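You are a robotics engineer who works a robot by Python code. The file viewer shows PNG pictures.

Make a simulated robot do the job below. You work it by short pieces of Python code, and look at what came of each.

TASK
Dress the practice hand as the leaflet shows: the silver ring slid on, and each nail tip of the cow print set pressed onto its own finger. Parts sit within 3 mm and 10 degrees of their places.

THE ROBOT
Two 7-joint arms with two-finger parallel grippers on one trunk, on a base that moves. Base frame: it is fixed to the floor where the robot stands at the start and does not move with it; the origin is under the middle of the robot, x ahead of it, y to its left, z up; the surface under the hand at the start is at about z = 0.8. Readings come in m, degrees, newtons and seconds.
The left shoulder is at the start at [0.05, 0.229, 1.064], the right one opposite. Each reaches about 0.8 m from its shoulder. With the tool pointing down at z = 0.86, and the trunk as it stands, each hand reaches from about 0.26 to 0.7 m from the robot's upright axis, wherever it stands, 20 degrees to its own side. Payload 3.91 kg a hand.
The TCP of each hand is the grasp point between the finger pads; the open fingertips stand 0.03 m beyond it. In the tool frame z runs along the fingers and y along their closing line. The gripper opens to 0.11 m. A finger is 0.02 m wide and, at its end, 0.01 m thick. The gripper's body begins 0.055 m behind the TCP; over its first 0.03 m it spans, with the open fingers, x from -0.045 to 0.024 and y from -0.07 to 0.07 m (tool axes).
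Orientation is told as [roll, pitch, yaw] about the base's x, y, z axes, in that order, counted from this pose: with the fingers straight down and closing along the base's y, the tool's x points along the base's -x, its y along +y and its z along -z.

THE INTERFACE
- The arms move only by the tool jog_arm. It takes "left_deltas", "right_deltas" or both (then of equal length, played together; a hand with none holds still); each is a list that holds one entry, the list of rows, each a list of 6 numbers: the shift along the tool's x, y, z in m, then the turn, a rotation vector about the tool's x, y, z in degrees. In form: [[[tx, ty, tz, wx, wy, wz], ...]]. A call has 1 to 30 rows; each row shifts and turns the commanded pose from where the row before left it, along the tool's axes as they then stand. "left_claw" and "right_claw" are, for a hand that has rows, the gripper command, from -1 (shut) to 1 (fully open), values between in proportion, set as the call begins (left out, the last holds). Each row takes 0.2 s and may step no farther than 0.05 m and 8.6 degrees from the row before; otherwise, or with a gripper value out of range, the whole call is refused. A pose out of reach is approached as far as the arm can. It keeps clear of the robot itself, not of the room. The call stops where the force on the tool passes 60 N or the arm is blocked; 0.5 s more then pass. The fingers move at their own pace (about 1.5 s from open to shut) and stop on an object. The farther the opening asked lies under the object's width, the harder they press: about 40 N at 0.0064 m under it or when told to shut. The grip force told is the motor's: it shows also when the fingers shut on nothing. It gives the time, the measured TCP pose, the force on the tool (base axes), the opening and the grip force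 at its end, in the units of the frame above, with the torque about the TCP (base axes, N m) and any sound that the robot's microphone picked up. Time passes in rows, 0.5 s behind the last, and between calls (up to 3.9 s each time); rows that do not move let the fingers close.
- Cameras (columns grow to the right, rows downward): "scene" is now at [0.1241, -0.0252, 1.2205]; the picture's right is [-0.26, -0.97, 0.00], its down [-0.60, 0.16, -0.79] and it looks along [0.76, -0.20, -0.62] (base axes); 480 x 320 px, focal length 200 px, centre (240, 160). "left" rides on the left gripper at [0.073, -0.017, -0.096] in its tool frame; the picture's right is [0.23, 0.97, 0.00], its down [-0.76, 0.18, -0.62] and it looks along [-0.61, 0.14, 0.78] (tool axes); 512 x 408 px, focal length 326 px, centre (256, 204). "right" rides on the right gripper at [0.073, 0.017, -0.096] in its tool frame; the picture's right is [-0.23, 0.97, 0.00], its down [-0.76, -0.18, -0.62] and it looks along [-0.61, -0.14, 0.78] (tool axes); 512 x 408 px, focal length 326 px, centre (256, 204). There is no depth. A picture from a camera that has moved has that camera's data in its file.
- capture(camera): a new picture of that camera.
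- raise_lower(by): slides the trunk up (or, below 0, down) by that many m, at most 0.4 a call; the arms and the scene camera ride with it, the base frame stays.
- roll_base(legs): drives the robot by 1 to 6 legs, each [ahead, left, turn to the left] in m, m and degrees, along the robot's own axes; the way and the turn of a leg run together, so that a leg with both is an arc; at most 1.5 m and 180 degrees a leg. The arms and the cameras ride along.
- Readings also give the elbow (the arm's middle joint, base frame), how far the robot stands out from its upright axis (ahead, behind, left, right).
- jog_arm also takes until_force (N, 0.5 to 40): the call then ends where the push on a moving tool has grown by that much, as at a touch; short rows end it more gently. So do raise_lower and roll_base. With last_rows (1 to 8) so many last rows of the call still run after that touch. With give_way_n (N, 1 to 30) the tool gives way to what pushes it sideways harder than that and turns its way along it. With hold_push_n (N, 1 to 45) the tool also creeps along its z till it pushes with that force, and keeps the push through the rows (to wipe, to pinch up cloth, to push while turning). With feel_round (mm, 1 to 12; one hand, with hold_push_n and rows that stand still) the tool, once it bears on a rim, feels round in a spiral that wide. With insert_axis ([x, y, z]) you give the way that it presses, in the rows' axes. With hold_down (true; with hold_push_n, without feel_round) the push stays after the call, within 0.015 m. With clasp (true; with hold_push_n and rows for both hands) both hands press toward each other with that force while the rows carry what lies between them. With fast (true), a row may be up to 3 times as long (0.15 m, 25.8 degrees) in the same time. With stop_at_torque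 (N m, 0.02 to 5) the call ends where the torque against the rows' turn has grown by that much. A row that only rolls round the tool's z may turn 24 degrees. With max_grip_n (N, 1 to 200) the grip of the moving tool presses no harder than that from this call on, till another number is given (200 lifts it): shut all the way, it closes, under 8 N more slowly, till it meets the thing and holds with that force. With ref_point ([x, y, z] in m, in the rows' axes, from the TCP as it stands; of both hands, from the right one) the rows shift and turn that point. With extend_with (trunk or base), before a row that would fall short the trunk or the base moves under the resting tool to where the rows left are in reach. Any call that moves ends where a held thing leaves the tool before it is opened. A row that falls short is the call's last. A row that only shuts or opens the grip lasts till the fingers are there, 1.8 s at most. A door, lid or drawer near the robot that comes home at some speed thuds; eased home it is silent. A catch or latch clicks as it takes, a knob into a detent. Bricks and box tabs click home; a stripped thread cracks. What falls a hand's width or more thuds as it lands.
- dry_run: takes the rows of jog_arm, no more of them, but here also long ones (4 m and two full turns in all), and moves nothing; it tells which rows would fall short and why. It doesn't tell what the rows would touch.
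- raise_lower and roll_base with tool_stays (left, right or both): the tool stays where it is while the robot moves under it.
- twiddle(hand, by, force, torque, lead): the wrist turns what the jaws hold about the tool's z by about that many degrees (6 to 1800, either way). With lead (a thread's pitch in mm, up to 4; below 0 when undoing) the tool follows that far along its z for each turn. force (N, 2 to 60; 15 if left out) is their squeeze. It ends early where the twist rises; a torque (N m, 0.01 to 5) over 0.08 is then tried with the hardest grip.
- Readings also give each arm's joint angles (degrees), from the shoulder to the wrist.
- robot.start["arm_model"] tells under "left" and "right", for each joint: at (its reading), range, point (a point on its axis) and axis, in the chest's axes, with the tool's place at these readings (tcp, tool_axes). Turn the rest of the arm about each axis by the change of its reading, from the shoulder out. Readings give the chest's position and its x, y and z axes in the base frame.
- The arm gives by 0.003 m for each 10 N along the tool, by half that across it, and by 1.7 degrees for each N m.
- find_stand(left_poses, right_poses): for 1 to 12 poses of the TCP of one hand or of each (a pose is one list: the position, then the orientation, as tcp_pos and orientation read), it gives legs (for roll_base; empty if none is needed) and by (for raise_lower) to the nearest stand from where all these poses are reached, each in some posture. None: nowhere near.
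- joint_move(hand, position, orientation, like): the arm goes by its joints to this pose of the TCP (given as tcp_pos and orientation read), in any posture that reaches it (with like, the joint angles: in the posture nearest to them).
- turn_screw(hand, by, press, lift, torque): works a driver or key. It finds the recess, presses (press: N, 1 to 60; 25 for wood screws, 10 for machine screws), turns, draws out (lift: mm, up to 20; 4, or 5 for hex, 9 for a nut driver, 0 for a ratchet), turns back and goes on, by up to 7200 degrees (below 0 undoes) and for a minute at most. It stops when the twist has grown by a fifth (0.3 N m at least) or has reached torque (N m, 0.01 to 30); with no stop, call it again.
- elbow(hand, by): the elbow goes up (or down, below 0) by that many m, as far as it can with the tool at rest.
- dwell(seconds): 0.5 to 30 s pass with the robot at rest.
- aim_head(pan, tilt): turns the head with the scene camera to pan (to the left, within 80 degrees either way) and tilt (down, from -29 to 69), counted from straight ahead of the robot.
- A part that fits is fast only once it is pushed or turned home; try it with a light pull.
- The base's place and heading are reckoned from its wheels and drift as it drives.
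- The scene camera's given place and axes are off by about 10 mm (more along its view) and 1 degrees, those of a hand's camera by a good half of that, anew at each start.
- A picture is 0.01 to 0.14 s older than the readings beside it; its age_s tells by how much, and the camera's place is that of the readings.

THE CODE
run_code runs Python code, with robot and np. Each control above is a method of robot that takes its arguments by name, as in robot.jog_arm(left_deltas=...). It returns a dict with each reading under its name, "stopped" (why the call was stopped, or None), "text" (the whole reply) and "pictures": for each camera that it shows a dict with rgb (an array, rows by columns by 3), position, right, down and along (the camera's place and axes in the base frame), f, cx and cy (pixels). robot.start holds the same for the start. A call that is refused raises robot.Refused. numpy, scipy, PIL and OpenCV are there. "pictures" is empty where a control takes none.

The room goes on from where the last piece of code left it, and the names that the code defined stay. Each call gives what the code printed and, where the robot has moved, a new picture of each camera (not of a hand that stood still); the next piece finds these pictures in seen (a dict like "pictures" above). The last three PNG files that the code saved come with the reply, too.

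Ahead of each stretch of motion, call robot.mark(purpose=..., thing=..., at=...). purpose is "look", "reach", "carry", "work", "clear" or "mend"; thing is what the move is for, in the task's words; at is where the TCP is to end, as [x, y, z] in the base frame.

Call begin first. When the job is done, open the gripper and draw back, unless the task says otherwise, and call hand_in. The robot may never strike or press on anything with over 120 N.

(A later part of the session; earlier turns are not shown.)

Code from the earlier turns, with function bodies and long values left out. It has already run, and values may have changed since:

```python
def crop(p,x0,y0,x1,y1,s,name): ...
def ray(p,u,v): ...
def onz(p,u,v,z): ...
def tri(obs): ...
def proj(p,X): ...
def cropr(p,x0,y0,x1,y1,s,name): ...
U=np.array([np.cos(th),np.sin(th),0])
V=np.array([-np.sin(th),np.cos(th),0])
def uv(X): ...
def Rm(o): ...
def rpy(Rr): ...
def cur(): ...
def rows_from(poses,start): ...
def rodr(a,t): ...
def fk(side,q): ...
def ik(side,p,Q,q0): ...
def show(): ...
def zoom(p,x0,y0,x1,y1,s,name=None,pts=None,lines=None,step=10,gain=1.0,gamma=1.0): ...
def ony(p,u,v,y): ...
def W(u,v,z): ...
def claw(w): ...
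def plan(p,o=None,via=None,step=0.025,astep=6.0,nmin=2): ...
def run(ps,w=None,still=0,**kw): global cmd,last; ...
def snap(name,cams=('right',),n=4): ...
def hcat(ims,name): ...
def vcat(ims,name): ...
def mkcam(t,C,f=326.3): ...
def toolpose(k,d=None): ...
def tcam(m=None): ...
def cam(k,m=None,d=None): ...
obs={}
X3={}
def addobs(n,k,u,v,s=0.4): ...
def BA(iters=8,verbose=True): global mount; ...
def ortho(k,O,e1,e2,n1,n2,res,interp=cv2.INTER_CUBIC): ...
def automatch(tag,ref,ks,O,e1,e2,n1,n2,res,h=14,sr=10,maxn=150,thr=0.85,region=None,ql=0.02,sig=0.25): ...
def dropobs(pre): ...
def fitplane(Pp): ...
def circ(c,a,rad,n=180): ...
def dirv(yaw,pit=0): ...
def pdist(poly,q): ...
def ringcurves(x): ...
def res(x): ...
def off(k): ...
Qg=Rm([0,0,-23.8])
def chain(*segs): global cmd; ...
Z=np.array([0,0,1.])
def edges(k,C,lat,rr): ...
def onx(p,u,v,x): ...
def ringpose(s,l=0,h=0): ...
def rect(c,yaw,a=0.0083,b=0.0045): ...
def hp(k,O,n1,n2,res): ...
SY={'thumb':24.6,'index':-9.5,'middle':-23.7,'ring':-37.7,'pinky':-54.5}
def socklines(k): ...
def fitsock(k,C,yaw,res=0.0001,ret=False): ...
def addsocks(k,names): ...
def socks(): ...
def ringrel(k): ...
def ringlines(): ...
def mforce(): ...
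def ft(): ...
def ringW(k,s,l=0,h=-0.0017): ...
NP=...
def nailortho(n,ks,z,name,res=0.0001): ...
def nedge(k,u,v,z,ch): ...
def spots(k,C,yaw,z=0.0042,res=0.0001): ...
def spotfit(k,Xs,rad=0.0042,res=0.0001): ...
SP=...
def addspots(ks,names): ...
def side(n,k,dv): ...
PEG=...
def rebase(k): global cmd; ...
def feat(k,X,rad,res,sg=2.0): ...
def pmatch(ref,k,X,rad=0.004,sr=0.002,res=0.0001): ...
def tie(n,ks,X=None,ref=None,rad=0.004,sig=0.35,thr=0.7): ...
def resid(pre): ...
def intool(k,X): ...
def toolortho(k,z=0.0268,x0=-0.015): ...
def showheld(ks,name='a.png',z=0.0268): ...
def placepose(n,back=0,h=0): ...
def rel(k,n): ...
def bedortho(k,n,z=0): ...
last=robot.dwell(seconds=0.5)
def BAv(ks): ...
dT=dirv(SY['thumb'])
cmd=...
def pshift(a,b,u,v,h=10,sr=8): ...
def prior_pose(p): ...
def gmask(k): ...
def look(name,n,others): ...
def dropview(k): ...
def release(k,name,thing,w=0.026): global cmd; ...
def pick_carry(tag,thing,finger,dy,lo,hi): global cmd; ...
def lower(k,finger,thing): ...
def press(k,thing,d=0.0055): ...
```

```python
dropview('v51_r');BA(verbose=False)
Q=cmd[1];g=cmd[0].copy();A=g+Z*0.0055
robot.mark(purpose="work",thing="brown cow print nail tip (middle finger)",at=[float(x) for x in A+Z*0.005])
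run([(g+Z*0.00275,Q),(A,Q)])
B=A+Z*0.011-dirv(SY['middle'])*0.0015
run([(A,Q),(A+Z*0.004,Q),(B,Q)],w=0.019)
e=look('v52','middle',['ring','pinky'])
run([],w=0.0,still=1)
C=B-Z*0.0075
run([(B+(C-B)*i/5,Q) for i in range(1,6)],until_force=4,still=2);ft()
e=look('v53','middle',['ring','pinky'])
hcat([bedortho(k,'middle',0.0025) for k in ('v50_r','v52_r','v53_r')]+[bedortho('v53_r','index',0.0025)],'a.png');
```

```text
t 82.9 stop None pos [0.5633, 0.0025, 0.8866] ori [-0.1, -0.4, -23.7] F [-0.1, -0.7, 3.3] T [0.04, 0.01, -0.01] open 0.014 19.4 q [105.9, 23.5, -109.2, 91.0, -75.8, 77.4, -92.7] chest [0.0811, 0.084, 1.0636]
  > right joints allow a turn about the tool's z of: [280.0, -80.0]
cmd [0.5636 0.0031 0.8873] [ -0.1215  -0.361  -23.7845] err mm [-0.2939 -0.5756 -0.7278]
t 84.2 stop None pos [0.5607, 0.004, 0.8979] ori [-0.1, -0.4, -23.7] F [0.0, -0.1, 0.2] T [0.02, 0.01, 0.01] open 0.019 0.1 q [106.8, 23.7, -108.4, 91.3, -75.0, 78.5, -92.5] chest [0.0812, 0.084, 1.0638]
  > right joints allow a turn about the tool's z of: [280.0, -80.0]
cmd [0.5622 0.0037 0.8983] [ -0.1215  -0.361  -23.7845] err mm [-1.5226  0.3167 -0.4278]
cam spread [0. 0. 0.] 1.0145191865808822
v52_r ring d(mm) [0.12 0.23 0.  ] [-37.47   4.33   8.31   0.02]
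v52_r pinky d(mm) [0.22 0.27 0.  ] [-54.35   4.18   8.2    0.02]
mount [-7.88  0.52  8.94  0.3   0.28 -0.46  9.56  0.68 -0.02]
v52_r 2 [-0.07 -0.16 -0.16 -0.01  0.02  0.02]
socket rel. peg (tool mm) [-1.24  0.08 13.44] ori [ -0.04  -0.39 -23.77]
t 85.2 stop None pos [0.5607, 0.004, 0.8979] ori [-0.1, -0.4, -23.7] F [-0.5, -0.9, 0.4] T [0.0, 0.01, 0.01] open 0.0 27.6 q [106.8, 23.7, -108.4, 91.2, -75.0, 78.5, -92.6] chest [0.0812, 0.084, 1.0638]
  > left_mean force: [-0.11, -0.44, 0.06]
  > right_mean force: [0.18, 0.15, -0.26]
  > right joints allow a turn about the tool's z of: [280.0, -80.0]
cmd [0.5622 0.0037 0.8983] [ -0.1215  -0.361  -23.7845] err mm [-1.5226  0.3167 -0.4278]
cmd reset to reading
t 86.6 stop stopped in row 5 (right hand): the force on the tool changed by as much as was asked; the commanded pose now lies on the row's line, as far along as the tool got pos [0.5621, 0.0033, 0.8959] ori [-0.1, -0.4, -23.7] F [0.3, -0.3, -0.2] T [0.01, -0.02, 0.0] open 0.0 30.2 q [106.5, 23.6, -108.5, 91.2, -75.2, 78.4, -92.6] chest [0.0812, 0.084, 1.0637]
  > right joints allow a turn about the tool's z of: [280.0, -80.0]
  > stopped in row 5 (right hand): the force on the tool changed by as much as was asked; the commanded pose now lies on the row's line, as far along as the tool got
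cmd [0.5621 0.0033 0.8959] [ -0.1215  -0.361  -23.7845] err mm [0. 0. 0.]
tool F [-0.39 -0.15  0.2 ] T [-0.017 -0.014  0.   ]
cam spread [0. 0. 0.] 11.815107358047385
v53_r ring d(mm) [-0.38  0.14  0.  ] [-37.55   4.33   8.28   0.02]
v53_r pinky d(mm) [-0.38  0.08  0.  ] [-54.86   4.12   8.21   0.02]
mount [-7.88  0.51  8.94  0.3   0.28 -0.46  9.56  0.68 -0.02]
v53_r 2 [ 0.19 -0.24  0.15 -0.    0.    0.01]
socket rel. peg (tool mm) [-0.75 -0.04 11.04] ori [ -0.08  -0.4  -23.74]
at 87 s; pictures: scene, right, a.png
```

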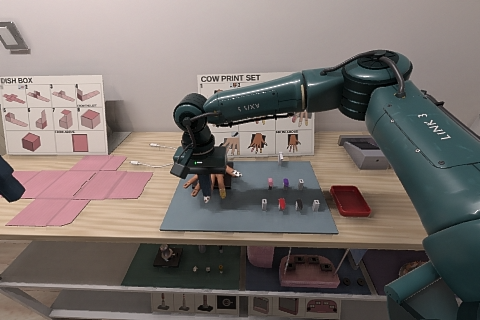

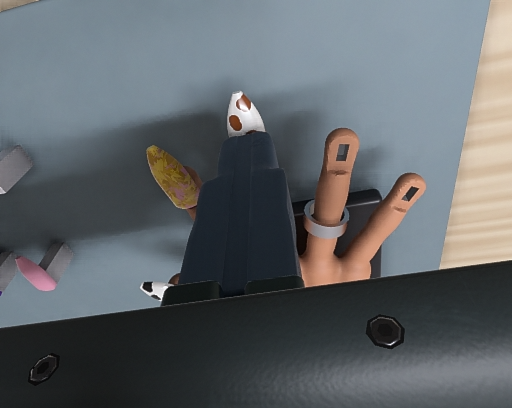

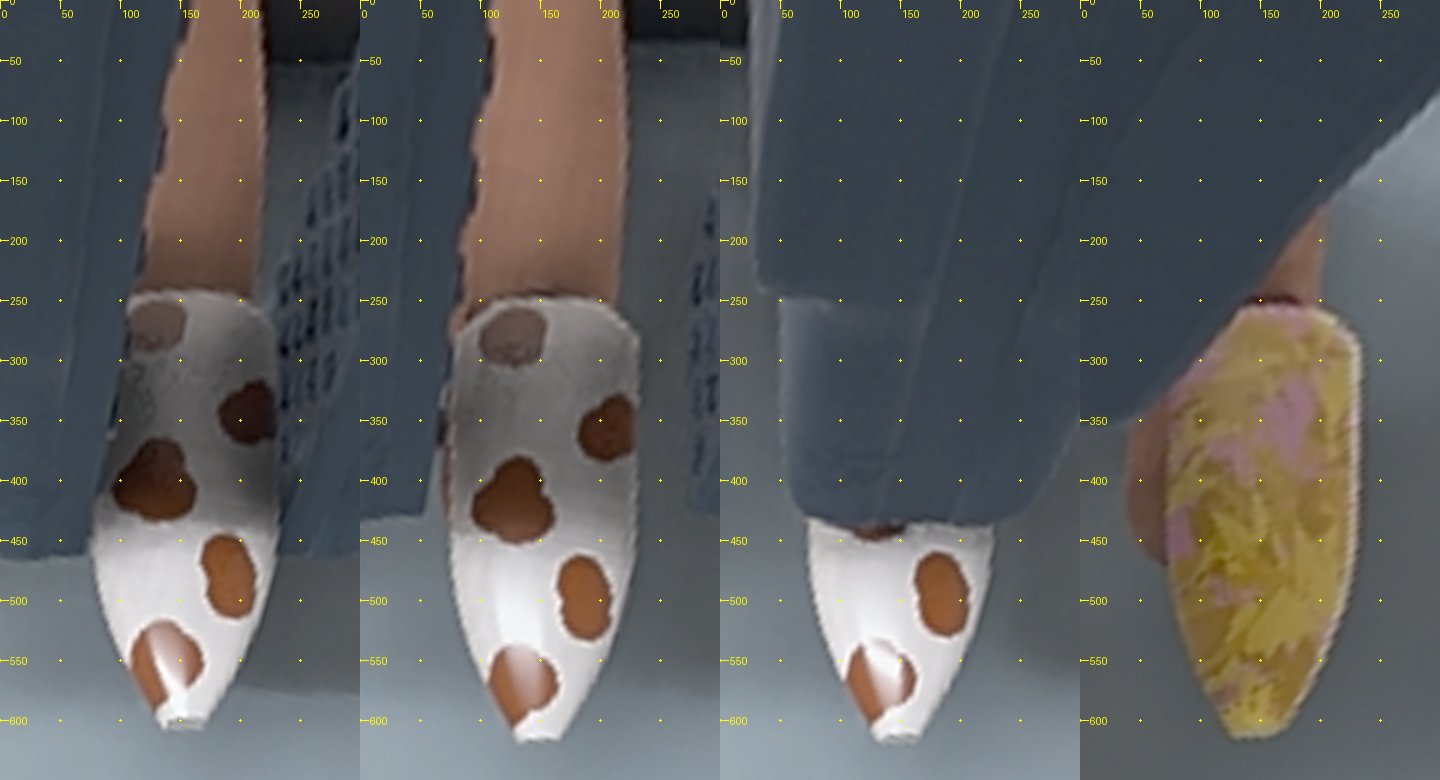

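```python
press('v53_r',"brown cow print nail tip (middle finger)",d=0.007)
e=look('v54','middle',['ring','pinky'])
for n in ('ring','pinky'): print([np.round(obs['s_'+n][k][:2],2) for k in ('v52_r','v53_r','v54_r')])
print(pshift('v52_r','v53_r',38,272),pshift('v53_r','v54_r',36,274))
hcat([bedortho(k,'middle',0.0025) for k in ('v50_r','v53_r','v54_r')]+[bedortho('v54_r','index',0.0025)],'a.png');
```

```text
t 88.1 stop None pos [0.5624, 0.0025, 0.8917] ori [-0.1, -0.6, -23.8] F [0.9, -1.1, 6.3] T [-0.07, -0.01, -0.02] open 0.0 30.9 q [106.1, 23.6, -108.7, 91.2, -75.8, 78.0, -92.4] chest [0.0809, 0.084, 1.0638]
  > left_mean force: [0.1, -0.13, -0.19]
  > right_mean force: [-0.24, -1.57, 6.1]
  > right joints allow a turn about the tool's z of: [280.0, -80.0]
  > heard: snap
cmd [0.5624 0.0036 0.8887] [ -0.0828  -0.4007 -23.7398] err mm [ 0.0445 -1.1325  2.9733]
tool F [-0.46 -1.54 -6.09] T [ 0.06  -0.037  0.02 ]
cam spread [0. 0. 0.] 3.2140427134395426
v54_r ring d(mm) [ 0.32 -0.05  0.  ] [-37.79   4.31   8.43   0.02]
v54_r pinky d(mm) [ 0.19 -0.13  0.  ] [-54.74   4.14   8.17   0.02]
mount [-7.87  0.52  8.95  0.3   0.28 -0.46  9.56  0.68 -0.02]
v54_r 2 [-0.38  0.17  0.18  0.02 -0.02  0.  ]
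socket rel. peg (tool mm) [-0.3   0.03  7.17] ori [ -0.03  -0.62 -23.81]
[array([341.74, 150.88]), array([342.52, 152.74]), array([344.44, 156.19])]
[array([408.46, 191.81]), array([410.04, 194.13]), array([413.18, 197.73])]
(-2.5, 2.125, 0.99) (-2.75, 3.75, 0.99)
at 88 s; pictures: scene, right, a.png
```

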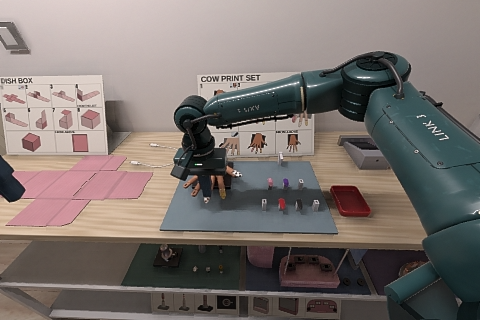

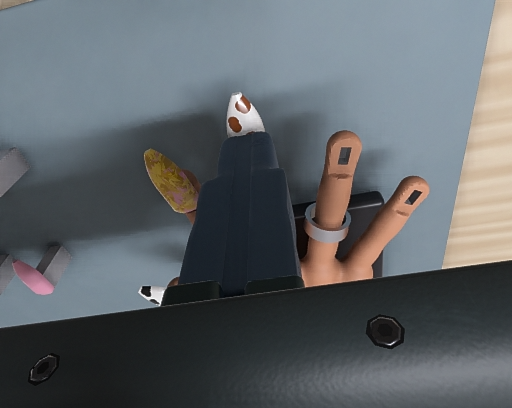

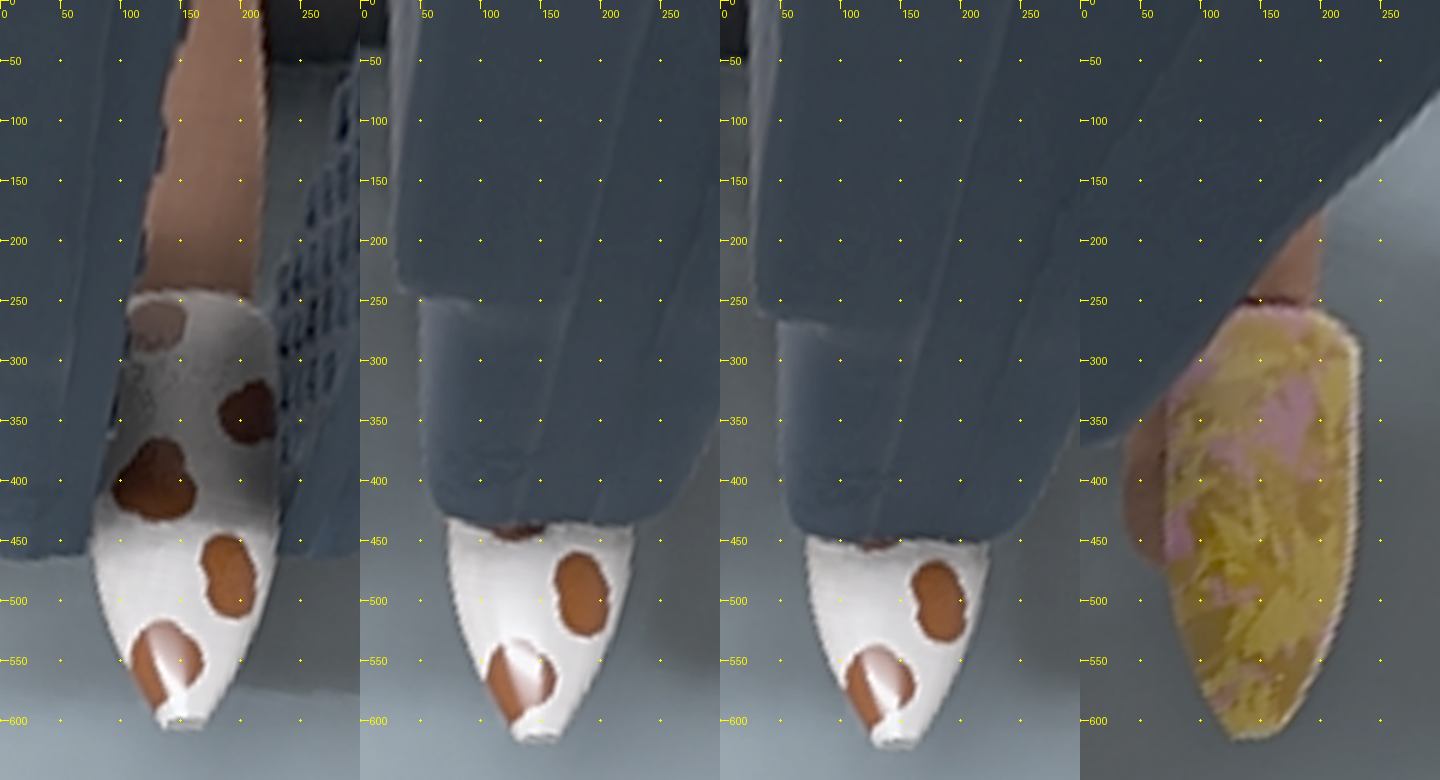

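```python
def toppose(n,h):
    Q=Rm([0,0,SY[n]]);return X3['s_'+n]+Z*h-Q@np.array([-0.0022,0,0.03]),Q
t,Q=toolpose('v54_r');cmd=[t-Z*0.0031,cmd[1]];dropview('v54_r')
g=cmd[0].copy();A=g+Z*0.009
H,Qp=toppose('index',0.011)
robot.mark(purpose="work",thing="yellow nail tip (index finger)",at=[float(x) for x in toppose('index',0.0055)[0]])
ps=chain(dict(p=A,step=0.005),dict(p=H,o=Qp,via=[A+Z*0.006,H+Z*0.006],step=0.012))
run(ps)
pegT=np.array([-0.0022,0,0.03])
e=look('v55','index',['ring','pinky'])
def toppress(k,n,depth=0.0015):
    e=rel(k,n);d=toolpose(k)[1]@e;Q=cmd[1]
    A=cmd[0]+np.array([d[0],d[1],0]);B=A+Z*(d[2]+depth)
    run([(A+(B-A)*i/6,Q) for i in range(1,7)],still=2);ft()
toppress('v55_r','index')
e=look('v56','index',['ring','pinky'])
```

```text
t 89.9 stop None pos [0.5593, -0.0361, 0.8983] ori [0.0, 0.0, -11.0] F [-0.8, 1.1, -0.4] T [0.0, 0.03, -0.01] open 0.0 31.7 q [106.3, 30.6, -107.7, 94.9, -76.6, 79.8, -108.0] chest [0.0812, 0.0841, 1.0638]
  > right joints allow a turn about the tool's z of: [290.0, -60.0]
cmd [ 0.5603 -0.0358  0.8974] [  0.    0.  -10.8] err mm [-1.0283 -0.254   0.9072]
cam spread [0. 0. 0.] 7.896008859272876
v55_r ring d(mm) [ 0.21 -0.25  0.  ] [-37.64   4.2    8.22   0.02]
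v55_r pinky d(mm) [ 0.16 -0.3   0.  ] [-54.57   4.01   8.17   0.03]
mount [-7.87  0.52  8.95  0.31  0.28 -0.46  9.56  0.68 -0.02]
v55_r 2 [-0.17  0.26  0.1   0.01 -0.01  0.01]
socket rel. peg (tool mm) [-1.06  0.12 11.53] ori [  0.07  -0.02 -11.02]
socket rel. peg (tool mm) [-1.06  0.12 11.53] ori [  0.07  -0.02 -11.02]
t 91.6 stop None pos [0.5625, -0.0362, 0.8912] ori [0.1, -0.2, -11.1] F [-1.4, -2.2, 8.9] T [-0.07, -0.01, 0.0] open 0.0 31.0 q [105.5, 30.4, -107.9, 94.4, -77.3, 79.2, -108.0] chest [0.0806, 0.084, 1.0638]
  > left_mean force: [0.11, -0.03, 0.39]
  > right_mean force: [-1.6, -1.77, 8.32]
  > right joints allow a turn about the tool's z of: [290.0, -60.0]
  > heard: snap
cmd [ 0.5614 -0.0359  0.8874] [  0.    0.  -10.8] err mm [ 1.104  -0.2807  3.8411]
tool F [ 1.24 -2.04 -8.32] T [ 0.067 -0.023  0.   ]
cam spread [0. 0. 0.] 4.13525390625
v56_r ring d(mm) [0.83 0.21 0.  ] [-37.44   4.22   8.25   0.02]
v56_r pinky d(mm) [0.77 0.08 0.  ] [-54.7    3.99   8.18   0.03]
mount [-7.87  0.52  8.95  0.31  0.28 -0.46  9.56  0.68 -0.02]
v56_r 2 [-0.76  0.11  0.01  0.02 -0.02  0.05]
socket rel. peg (tool mm) [ 1.   -0.3   5.06] ori [  0.15  -0.18 -11.15]
at 92 s; pictures: scene, right
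```

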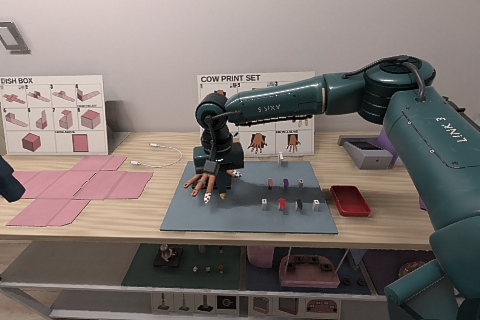

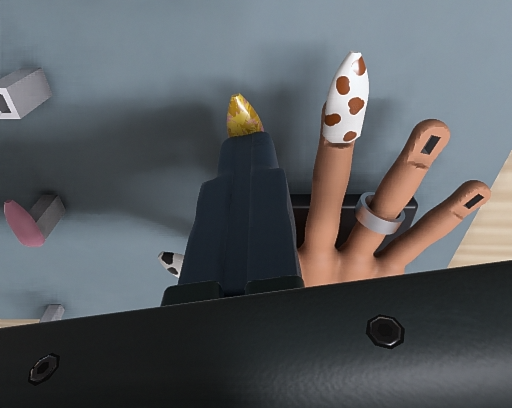

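```python
dropview('v56_r')
def toppose(n,h,x=-0.003):
    Q=Rm([0,0,SY[n]]);return X3['s_'+n]+Z*h-Q@np.array([x,0,0.03]),Q
g=cmd[0].copy();A=g+Z*0.010
H,Qp=toppose('thumb',0.012,-0.0035)
robot.mark(purpose="work",thing="black cow print nail tip (thumb)",at=[float(x) for x in toppose('thumb',0.0055,-0.0035)[0]])
ps=chain(dict(p=A,step=0.005),dict(p=H,o=Qp,via=[A+Z*0.016,H+Z*0.016],step=0.018))
run(ps)
pegT=np.array([-0.0035,0,0.03])
snap('v57');rel('v57_r','thumb')
hcat([bedortho(k,'thumb',0.0045) for k in ('v32_r','v57_r')],'a.png');
```

```text
t 93.9 stop None pos [0.6179, -0.096, 0.8982] ori [0.2, 0.0, 24.3] F [0.8, 0.6, 0.6] T [0.02, 0.0, -0.01] open 0.0 30.6 q [102.9, 33.1, -105.9, 81.2, -77.6, 83.1, -158.4] chest [0.0802, 0.0844, 1.0638]
  > right joints allow a turn about the tool's z of: [340.0, -10.0]
cmd [ 0.6177 -0.0953  0.8984] [ 0.   0.  24.2] err mm [ 0.1527 -0.674  -0.2461]
cam spread [0. 0. 0.] 3.8078326056985294
socket rel. peg (tool mm) [-0.7   0.17 11.25] ori [ 0.23  0.04 24.24]
at 94 s; pictures: scene, right, a.png
```

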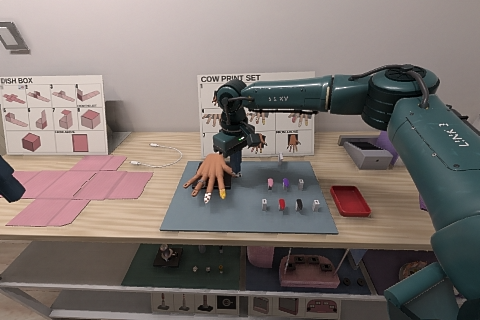

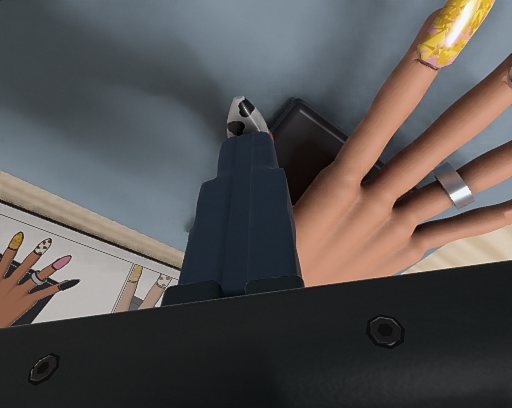

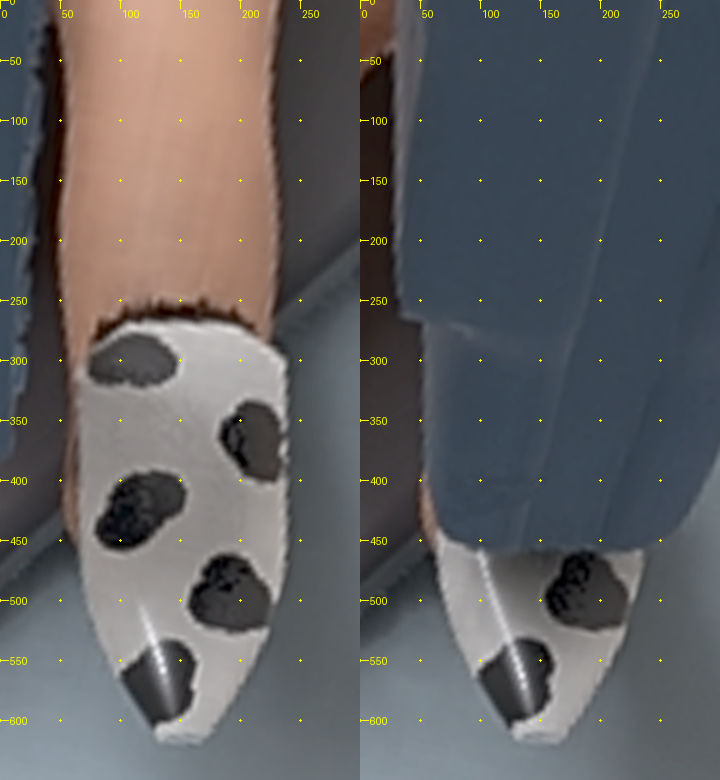

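```python
Q=cmd[1];A=cmd[0].copy();B=A-Z*0.010
run([(A+(B-A)*i/6,Q) for i in range(1,7)],still=2);ft()
snapped='snap' in last['text'];snap('v58');rel('v58_r','thumb')
if snapped:
    A=B+Z*0.012
    robot.mark(purpose="clear",thing="black cow print nail tip (thumb)",at=[float(x) for x in A])
    run(plan(A,step=0.006))
    PEG['pink']=W(0.5958,0.061,0.837);pegT0=np.array([-0.0015,0,0.0295])
    Cw=PEG['pink']-Qg@pegT0+Z*0.022
    robot.mark(purpose="reach",thing="pink nail tip (ring finger)",at=[float(x) for x in Cw])
    run(plan(Cw,Qg,via=[A+Z*0.022,Cw+Z*0.025+0.01*V],step=0.02),w=0.027)
    R59=snap('v59')
    for n in ('t_pink_tip','t_purple_tip','t_pink_base','t_purple_base'): tie(n,['v59_r'],thr=.6)
    BAv(['v59_r']);print(intool('v59_r',PEG['pink'])*1000)
    NP['pink']=tuple(uv(PEG['pink'])[:2])
    hcat([nailortho('pink',['v59_r'],0.8395,None),nailortho('yellow',['v59_r'],0.837,None),bedortho('v59_r','thumb',0.0025)],'a.png')
```

```text
t 95.6 stop None pos [0.6155, -0.0942, 0.8922] ori [0.2, -0.2, 24.2] F [-0.5, 0.2, 7.4] T [0.04, 0.0, -0.01] open 0.0 30.7 q [102.2, 33.1, -106.0, 81.4, -78.2, 82.2, -158.1] chest [0.0797, 0.0845, 1.0638]
  > left_mean force: [0.42, -0.14, -0.12]
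  > right_mean force: [-0.34, -0.26, 6.6]
  > right joints allow a turn about the tool's z of: [340.0, -10.0]
  > heard: snap
cmd [ 0.6177 -0.0953  0.8884] [ 0.   0.  24.2] err mm [-2.2473  1.126   3.7539]
tool F [ 0.42 -0.1  -6.6 ] T [-0.036 -0.016  0.01 ]
cam spread [0. 0. 0.] 1.0638595281862746
socket rel. peg (tool mm) [-0.23 -0.87  4.97] ori [ 0.27 -0.23 24.18]
t 96.5 stop None pos [0.6164, -0.0943, 0.9005] ori [0.2, 0.1, 24.2] F [0.3, 0.5, 0.6] T [0.0, 0.02, -0.01] open 0.0 31.1 q [102.9, 33.1, -105.6, 81.3, -77.7, 83.4, -158.2] chest [0.0802, 0.0843, 1.0638]
  > right joints allow a turn about the tool's z of: [340.0, -10.0]
cmd [ 0.6177 -0.0953  0.9004] [ 0.   0.  24.2] err mm [-1.3473  1.026   0.0539]
t 98.8 stop None pos [0.5673, -0.1828, 0.8869] ori [0.1, 0.1, -24.0] F [0.0, 0.0, -0.3] T [0.02, -0.02, 0.0] open 0.027 0.0 q [106.9, 50.5, -111.0, 96.0, -80.0, 81.2, -113.2] chest [0.0803, 0.0844, 1.0635]
  > right joints allow a turn about the tool's z of: [290.0, -60.0]
cmd [ 0.5684 -0.184   0.8885] [  0.    0.  -23.8] err mm [-1.0768  1.2144 -1.6   ]
cam spread [0. 0. 0.] 7.877514808006536
t_pink_tip ['v59 0.61 [-0.2  0.2]']
t_purple_tip ['v59 0.62 [0.  0.3]']
mount [-7.88  0.52  8.95  0.31  0.28 -0.46  9.56  0.68 -0.02]
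v59_r 2 [-0.02 -0.16  0.06 -0.    0.   -0.01]
[-2.5382  0.2661 49.8402]
at 99 s; pictures: scene, right, a.png
```

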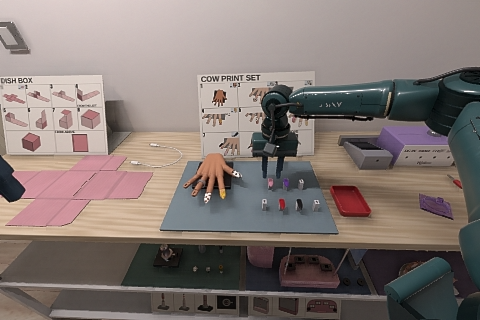

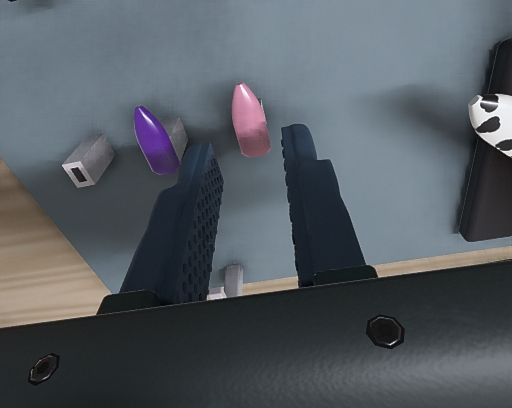

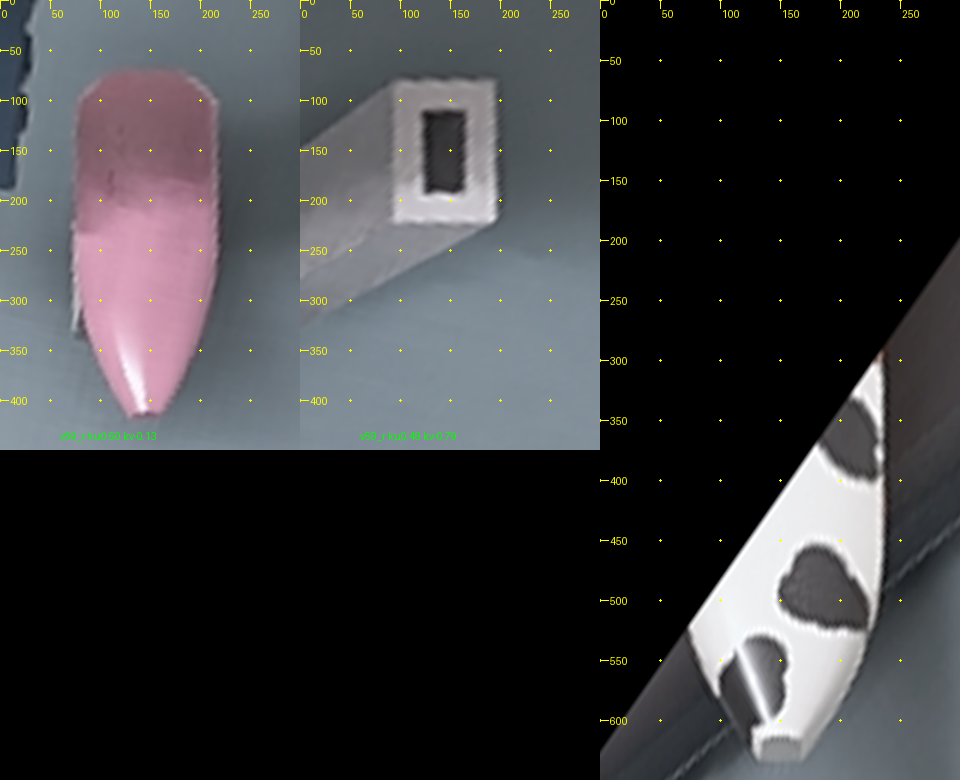

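```python
PEG['pink']=W(0.5957,0.0612,0.837);pegT0=np.array([-0.0015,0,0.0311])
rebase('v59_r');G=PEG['pink']-Qg@pegT0
robot.mark(purpose="reach",thing="pink nail tip (ring finger)",at=[float(x) for x in G])
run(plan(G,Qg,step=0.009),w=0.022)
R60=snap('v60')
for nm,X,rad in [('t59_pt',PEG['pink']-0.024*U+Z*0.002,.004),('t59_ut',PEG['purple']-0.024*U+Z*0.002,.004),('t59_yp',W(0.596,-0.0288,0.837),.0055),('t59_cow',X3['s_thumb']-dT*0.023+Z*0.002,.004)]: tie(nm,['v60_r','v37_r','v46_r'] if nm=='t59_yp' else ['v60_r'],X,'v59_r',rad=rad,thr=.6,sig=.25)
BAv(['v59_r','v60_r']);resid('t59');print(intool('v60_r',PEG['pink'])*1000,fk('right',R60['q'])[0])
showheld(['v23_r','v35_r','v60_r'])
```

```text
t 99.7 stop None pos [0.5685, -0.1845, 0.8686] ori [0.1, 0.1, -24.0] F [0.0, -0.2, 0.2] T [-0.02, -0.01, 0.03] open 0.0219 0.0 q [104.9, 50.2, -111.5, 95.7, -81.4, 79.2, -113.1] chest [0.0802, 0.0843, 1.0635]
  > right joints allow a turn about the tool's z of: [290.0, -60.0]
cmd [ 0.5684 -0.1838  0.8681] [  0.    0.  -23.8] err mm [ 0.134  -0.7089  0.5   ]
cam spread [0. 0. 0.] 10.704533994587418
t59_pt ['v60 0.89 [ 0.5 -0.3]']
t59_ut ['v60 0.94 [ 0.4 -0.4]']
t59_yp ['v60 0.90 [ 0.6 -0.6]', 'v37 0.82 [ 0.2 -0.5]', 'v46 0.73 [ 0.9 -0.9]']
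mount [-7.9   0.47  8.92  0.29  0.3  -0.47  9.56  0.68 -0.  ]
v59_r 5 [-0.13 -0.23  0.44 -0.03  0.01  0.01]
v60_r 3 [-0.27  0.09  0.    0.    0.   -0.03]
t59_pt [0.5707 0.0614 0.8421] {'v59': (-0.0, -0.0), 'v60': (0.0, 0.0)}
t59_ut [0.5717 0.0159 0.8402] {'v59': (-0.0, -0.0), 'v60': (0.0, 0.0)}
t59_yp [ 0.5958 -0.0287  0.8378] {'v59': (-0.0, 0.1), 'v60': (-0.0, -0.0), 'v37': (0.0, -0.0), 'v46': (0.0, -0.1)}
t59_cow [0.5906 0.1476 0.8584] {'v59': (-0.2, -0.2)}
[-1.4127 -0.0038 32.0876] [ 0.4875 -0.2685 -0.1952]
at 100 s; pictures: scene, right, a.png
```

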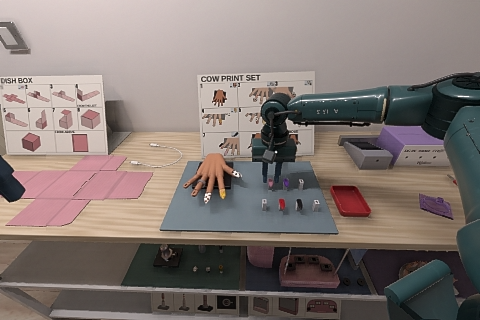

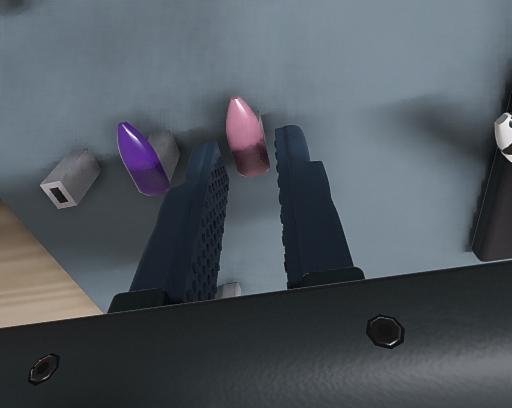

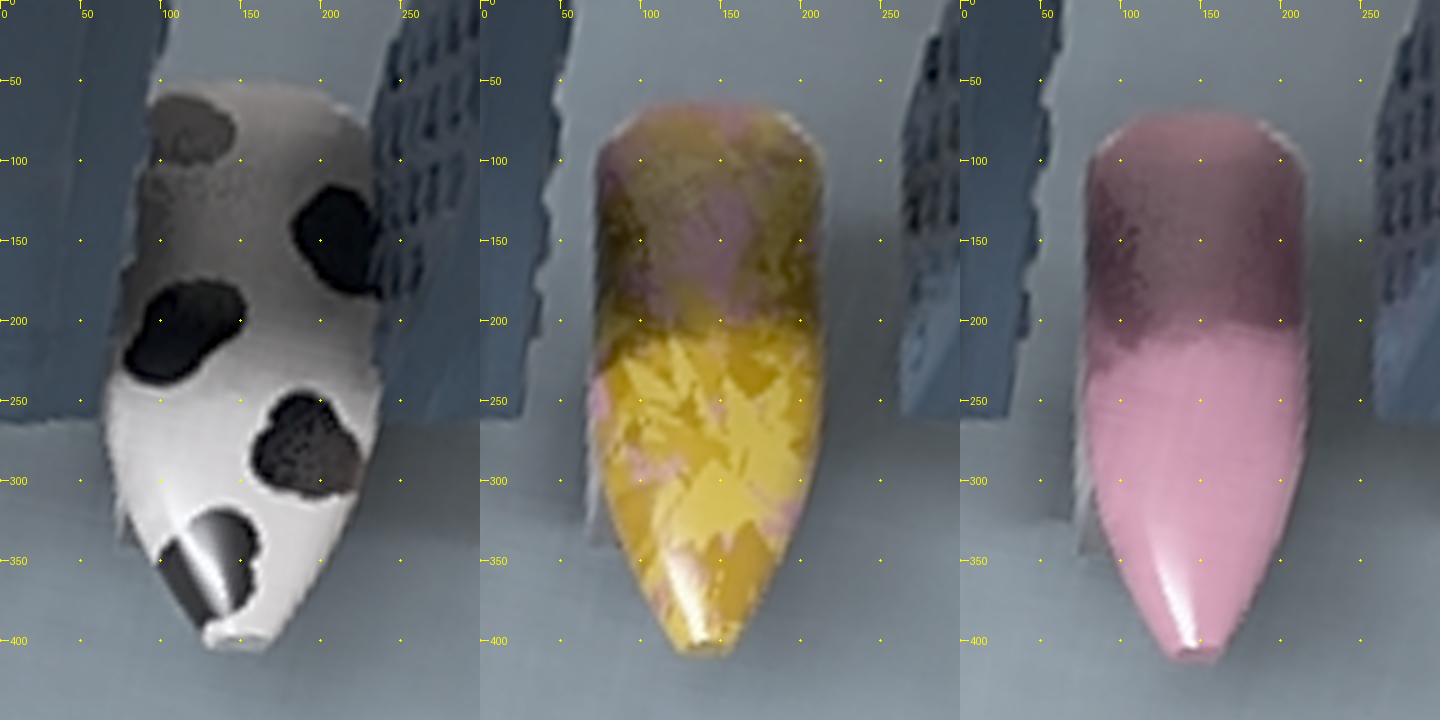

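```python
g=cmd[0]+Qg@np.array([0,0.0002,0.0005])
run([(g,Qg)],w=0.0,still=3,max_grip_n=20);ft();snap('v61')
for nm in ('t59_ut','t59_yp'): tie(nm,['v61_r'],thr=.6)
BAv(['v60_r','v61_r']);print(intool('v61_r',PEG['pink'])*1000)
showheld(['v36_r','v60_r','v61_r'])
```

```text
t 101.1 stop None pos [0.5684, -0.1843, 0.8682] ori [0.1, 0.0, -23.6] F [0.4, 0.4, -0.1] T [0.0, -0.01, 0.03] open 0.013 17.8 q [104.8, 50.3, -111.4, 95.8, -81.4, 79.2, -113.4] chest [0.0802, 0.0843, 1.0635]
  > left_mean force: [-0.14, 0.13, 0.12]
  > right_mean force: [-0.06, -0.03, -0.19]
  > right joints allow a turn about the tool's z of: [290.0, -60.0]
cmd [ 0.5684 -0.1836  0.8676] [  0.    0.  -23.8] err mm [-0.0467 -0.6919  0.6   ]
tool F [ 0.04 -0.05  0.19] T [-0.004 -0.009 -0.03 ]
cam spread [0. 0. 0.] 8.063687193627452
t59_ut ['v61 0.94 [ 0.  -0.2]']
t59_yp ['v61 0.90 [ 0.2 -0.4]']
mount [-7.89  0.48  8.92  0.29  0.29 -0.47  9.56  0.68 -0.01]
v60_r 3 [-0.28  0.1   0.03 -0.    0.01 -0.02]
v61_r 2 [ 0.04  0.1  -0.14  0.01 -0.   -0.01]
[-1.6158 -0.2181 31.7949]
at 101 s; pictures: scene, right, a.png
```

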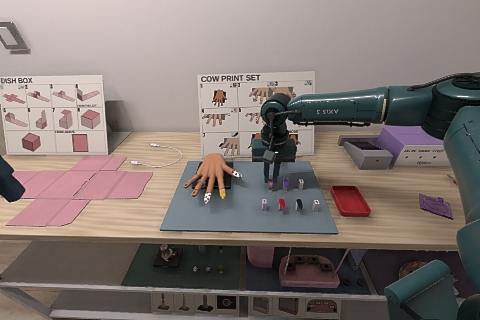

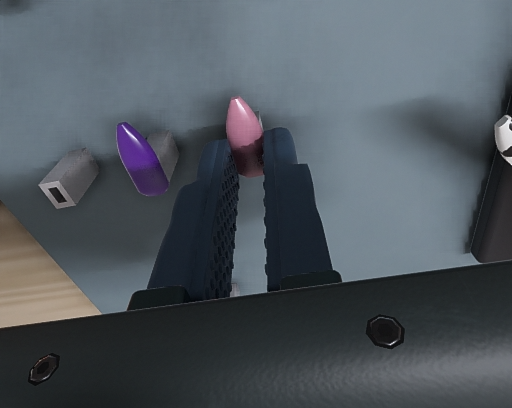

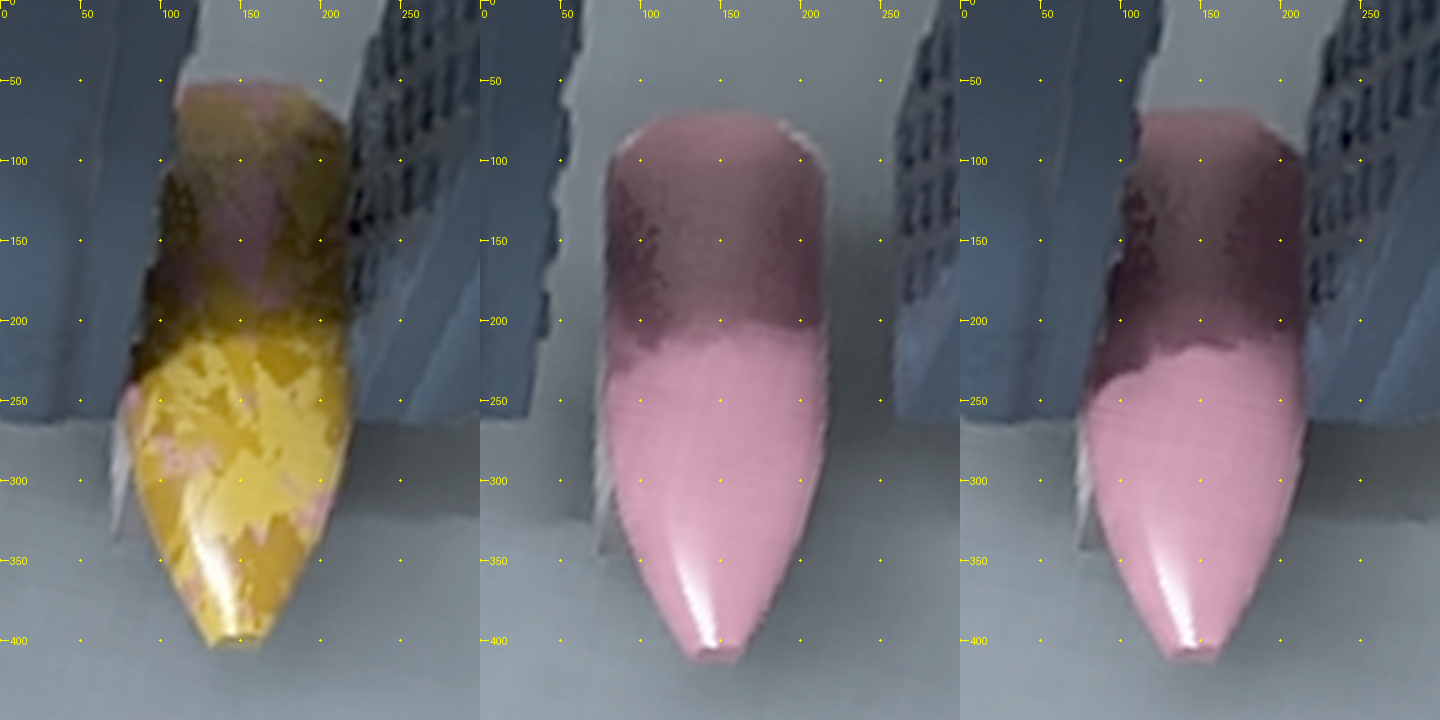

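```python
pegT=np.array([-0.0013,0,0.0316])
def carry(thing,finger,z1=0.936,z2=0.942):
    global cmd
    g=cmd[0].copy();B=g+Z*0.012;Cw,Qp=placepose(finger,0,0.010)
    robot.mark(purpose="carry",thing=thing,at=[float(x) for x in Cw])
    ps=[(g+Z*0.003,Qg),(g+Z*0.007,Qg),(B,Qg)]
    v1=B.copy();v1[2]=z1;v2=Cw.copy();v2[2]=z2
    c0=cmd;cmd=[B,Qg];ps+=plan(Cw,Qp,via=[v1,v2],step=0.02);cmd=c0
    print(np.round([uv(p)*1000 for p,_ in ps]).tolist())
    dr=robot.dry_run(right_deltas=[rows_from(ps+[placepose(finger,0,-0.005)],cmd)]);print(dr['text'])
    if 'every row' not in dr['text']: return False
    run(ps);return True
if carry("pink nail tip (ring finger)",'ring'):
    e=look('v62','ring',['pinky'])
    dM=dirv(SY['middle']);lM=np.cross(Z,dM)
    for n,(a,b) in {'m1':(-0.0085,0.0028),'m2':(0.0043,0.0029),'m3':(-0.0157,-0.0031)}.items(): SP[n]=X3['s_middle']+dM*a+lM*b+Z*0.0045
    addspots(['v55_r','v62_r'],['m1','m2','m3']);BAv(['v55_r','v62_r']);resid('p_m');rel('v62_r','ring')
    hcat([zoom(toolortho(k),0,0,300,450,1.6,step=50,gamma=.7) for k in ('v61_r','v62_r')]+[bedortho('v62_r','ring',-0.003)],'a.png')
```

```text
[[594.0, 61.0, 871.0], [594.0, 61.0, 875.0], [594.0, 61.0, 880.0], [593.0, 64.0, 891.0], [590.0, 74.0, 902.0], [585.0, 89.0, 911.0], [579.0, 108.0, 917.0], [572.0, 129.0, 922.0], [564.0, 150.0, 925.0], [557.0, 173.0, 927.0], [549.0, 195.0, 927.0], [542.0, 216.0, 925.0], [535.0, 236.0, 922.0], [530.0, 252.0, 917.0], [526.0, 264.0, 908.0], [524.0, 269.0, 898.0]]
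every row is in reach
t 104.8 stop None pos [0.5864, 0.0347, 0.8993] ori [0.0, 0.3, -37.5] F [0.5, -0.3, -0.4] T [-0.01, 0.0, 0.01] open 0.013 18.7 q [105.1, 16.4, -107.8, 80.5, -73.1, 79.5, -82.4] chest [0.0803, 0.0843, 1.0637]
  > right joints allow a turn about the tool's z of: [270.0, -90.0]
cmd [0.5881 0.0344 0.8982] [  0.    0.  -37.7] err mm [-1.6643  0.305   1.1276]
cam spread [0. 0. 0.] 3.844949959150327
v62_r pinky d(mm) [0.14 0.52 0.  ] [-54.49   4.33   8.25   0.02]
mount [-7.9   0.49  8.93  0.29  0.29 -0.47  9.56  0.68 -0.01]
v62_r 1 [-0.27 -0.4  -0.06 -0.01  0.01 -0.01]
socket rel. peg (tool mm) [-0.19  0.31 10.64] ori [  0.     0.17 -37.44]
v55_r m1 [-0.1 -0.1]; v55_r m2 [-0.3 -0.1]; v55_r m3 [-0.3 -0.2]; 
v62_r m1 [-0.3 -0.2]; v62_r m2 [-0.5  0.2]; v62_r m3 [-0.3  0.1]; 
mount [-7.89  0.49  8.93  0.29  0.29 -0.47  9.56  0.68 -0.01]
v55_r 5 [-0.19  0.28  0.1   0.02 -0.01 -0.  ]
v62_r 4 [-0.2  -0.43 -0.12 -0.02  0.02  0.01]
p_m1 [0.5067 0.2328 0.8611] {'v55': (0.0, -0.0), 'v62': (0.0, 0.0)}
p_m2 [0.5196 0.233  0.8605] {'v55': (0.0, -0.1), 'v62': (0.0, 0.1)}
p_m3 [0.4996 0.2269 0.8606] {'v55': (-0.0, 0.1), 'v62': (-0.0, -0.1)}
socket rel. peg (tool mm) [-0.11  0.3  10.57] ori [ -0.01   0.17 -37.41]
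at 105 s; pictures: scene, right, a.png
```

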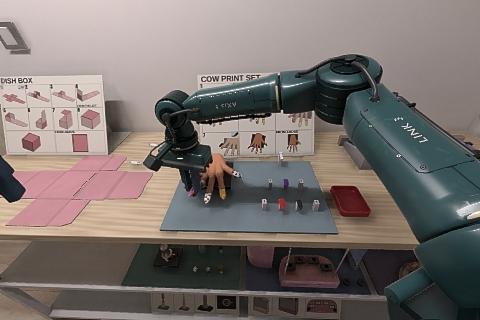

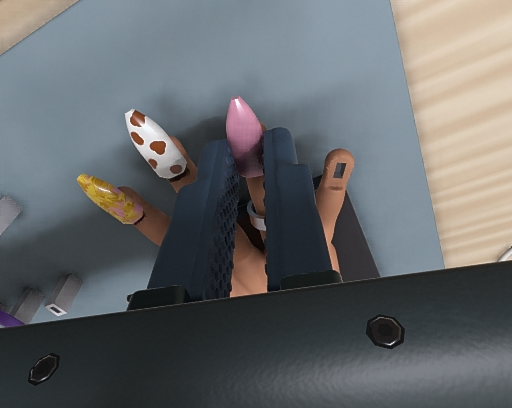

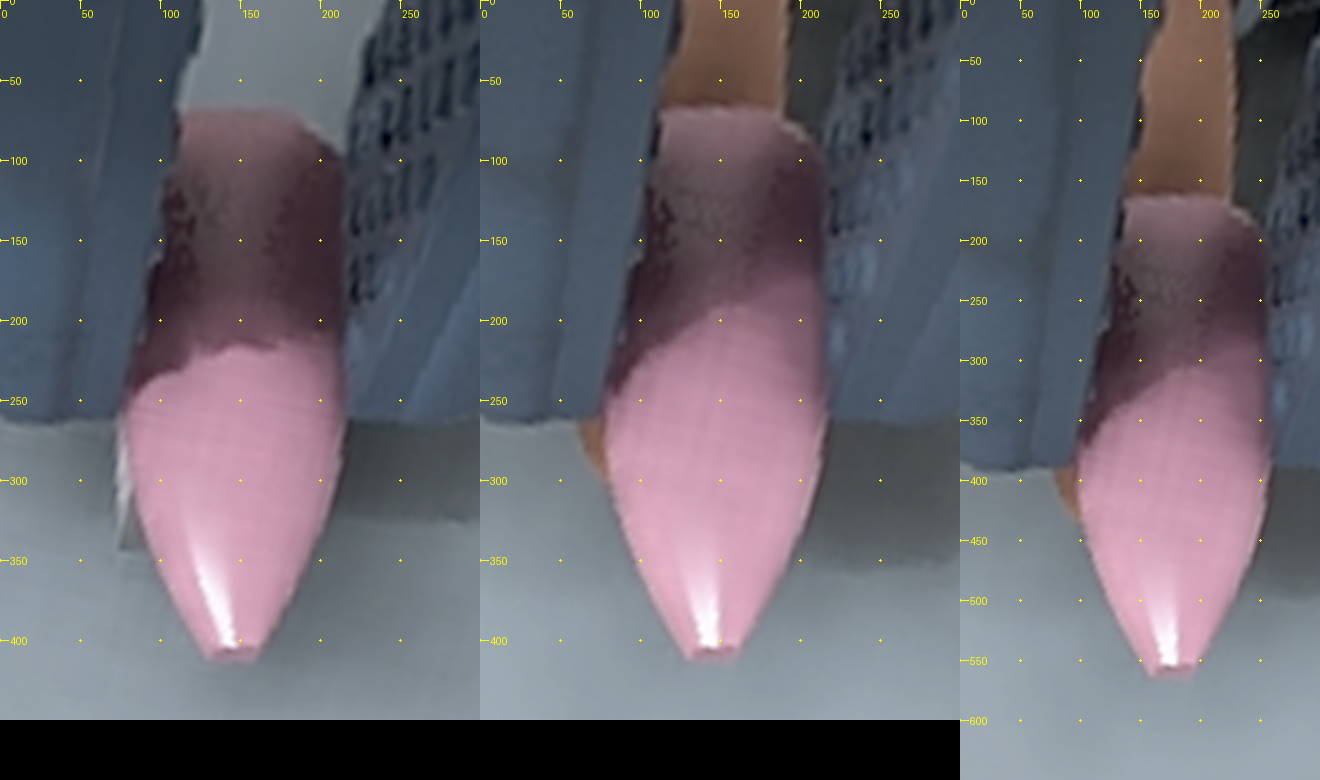

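```python
def lookm(name,n,others,sp):
    snap(name);k=name+'_r';addsocks(k,others);addspots([k],sp);BAv([k]);return rel(k,n)
lower('v62_r','ring',"pink nail tip (ring finger)");sn='snap' in last['text']
e=lookm('v63','ring',['pinky'],['m1','m2','m3'])
if e[2]<0.004 and not sn:
    press('v63_r',"pink nail tip (ring finger)",d=e[2]+0.003)
    e=lookm('v64','ring',['pinky'],['m1','m2','m3'])
    showheld(['v62_r','v63_r','v64_r'])
else: showheld(['v62_r','v63_r'])
```

```text
socket rel. peg (tool mm) [-0.11  0.3  10.57] ori [ -0.01   0.17 -37.41]
cmd reset to reading
t 107.0 stop stopped in row 9 (right hand): the force on the tool changed by as much as was asked; the commanded pose now lies on the row's line, as far along as the tool got pos [0.5879, 0.0345, 0.8903] ori [0.0, 0.3, -37.8] F [-0.1, -0.5, -0.1] T [0.01, -0.02, -0.02] open 0.013 18.6 q [104.3, 16.3, -108.2, 80.4, -73.7, 78.8, -81.9] chest [0.0803, 0.0843, 1.0637]
  > left_mean force: [-0.14, -0.91, 1.09]
  > right_mean force: [-0.91, -0.7, 5.44]
  > right joints allow a turn about the tool's z of: [270.0, -90.0]
  > stopped in row 9 (right hand): the force on the tool changed by as much as was asked; the commanded pose now lies on the row's line, as far along as the tool got
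cmd [0.5879 0.0345 0.8903] [  0.    0.  -37.7] err mm [0. 0. 0.]
tool F [ 0.29 -1.11 -5.44] T [-0.02 -0.01  0.02]
cam spread [0. 0. 0.] 0.9250344669117647
v63_r pinky d(mm) [0.41 0.31 0.  ] [-54.95   4.29   8.31   0.02]
v63_r m1 [0.5 0.4]; v63_r m2 [0.4 0.4]; v63_r m3 [0.5 0.4]; 
mount [-7.89  0.5   8.94  0.3   0.29 -0.46  9.56  0.68 -0.01]
v63_r 4 [-0.5  -0.09  0.03 -0.    0.01 -0.01]
socket rel. peg (tool mm) [ 0.27 -0.04  2.39] ori [ -0.04   0.17 -37.83]
t 108.4 stop None pos [0.588, 0.0353, 0.8883] ori [0.1, 0.2, -37.9] F [-0.1, -0.5, 4.5] T [-0.05, 0.01, -0.03] open 0.013 18.5 q [104.0, 16.3, -108.3, 80.5, -73.9, 78.5, -81.8] chest [0.0799, 0.0843, 1.0637]
  > left_mean force: [0.2, 0.11, -0.06]
  > right_mean force: [-0.64, -0.53, 5.74]
  > right joints allow a turn about the tool's z of: [270.0, -90.0]
  > heard: snap
cmd [0.5885 0.0342 0.8851] [ -0.0376   0.1724 -37.8279] err mm [-0.4506  1.0681  3.1795]
tool F [ 0.2  -0.81 -5.74] T [ 0.046 -0.023  0.03 ]
cam spread [0. 0. 0.] 2.4113657832924837
v64_r pinky d(mm) [-0.67  0.43  0.  ] [-54.62   4.29   8.24   0.02]
v64_r m1 [-0.3  0.9]; v64_r m2 [-0.5  0.9]; v64_r m3 [-0.2  1. ]; 
mount [-7.9   0.51  8.94  0.3   0.29 -0.46  9.56  0.68 -0.01]
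v64_r 4 [-0.06 -0.39  0.71 -0.01 -0.   -0.01]
socket rel. peg (tool mm) [ 0.31 -0.06  0.16] ori [  0.08   0.13 -37.87]
at 108 s; pictures: scene, right, a.png
```

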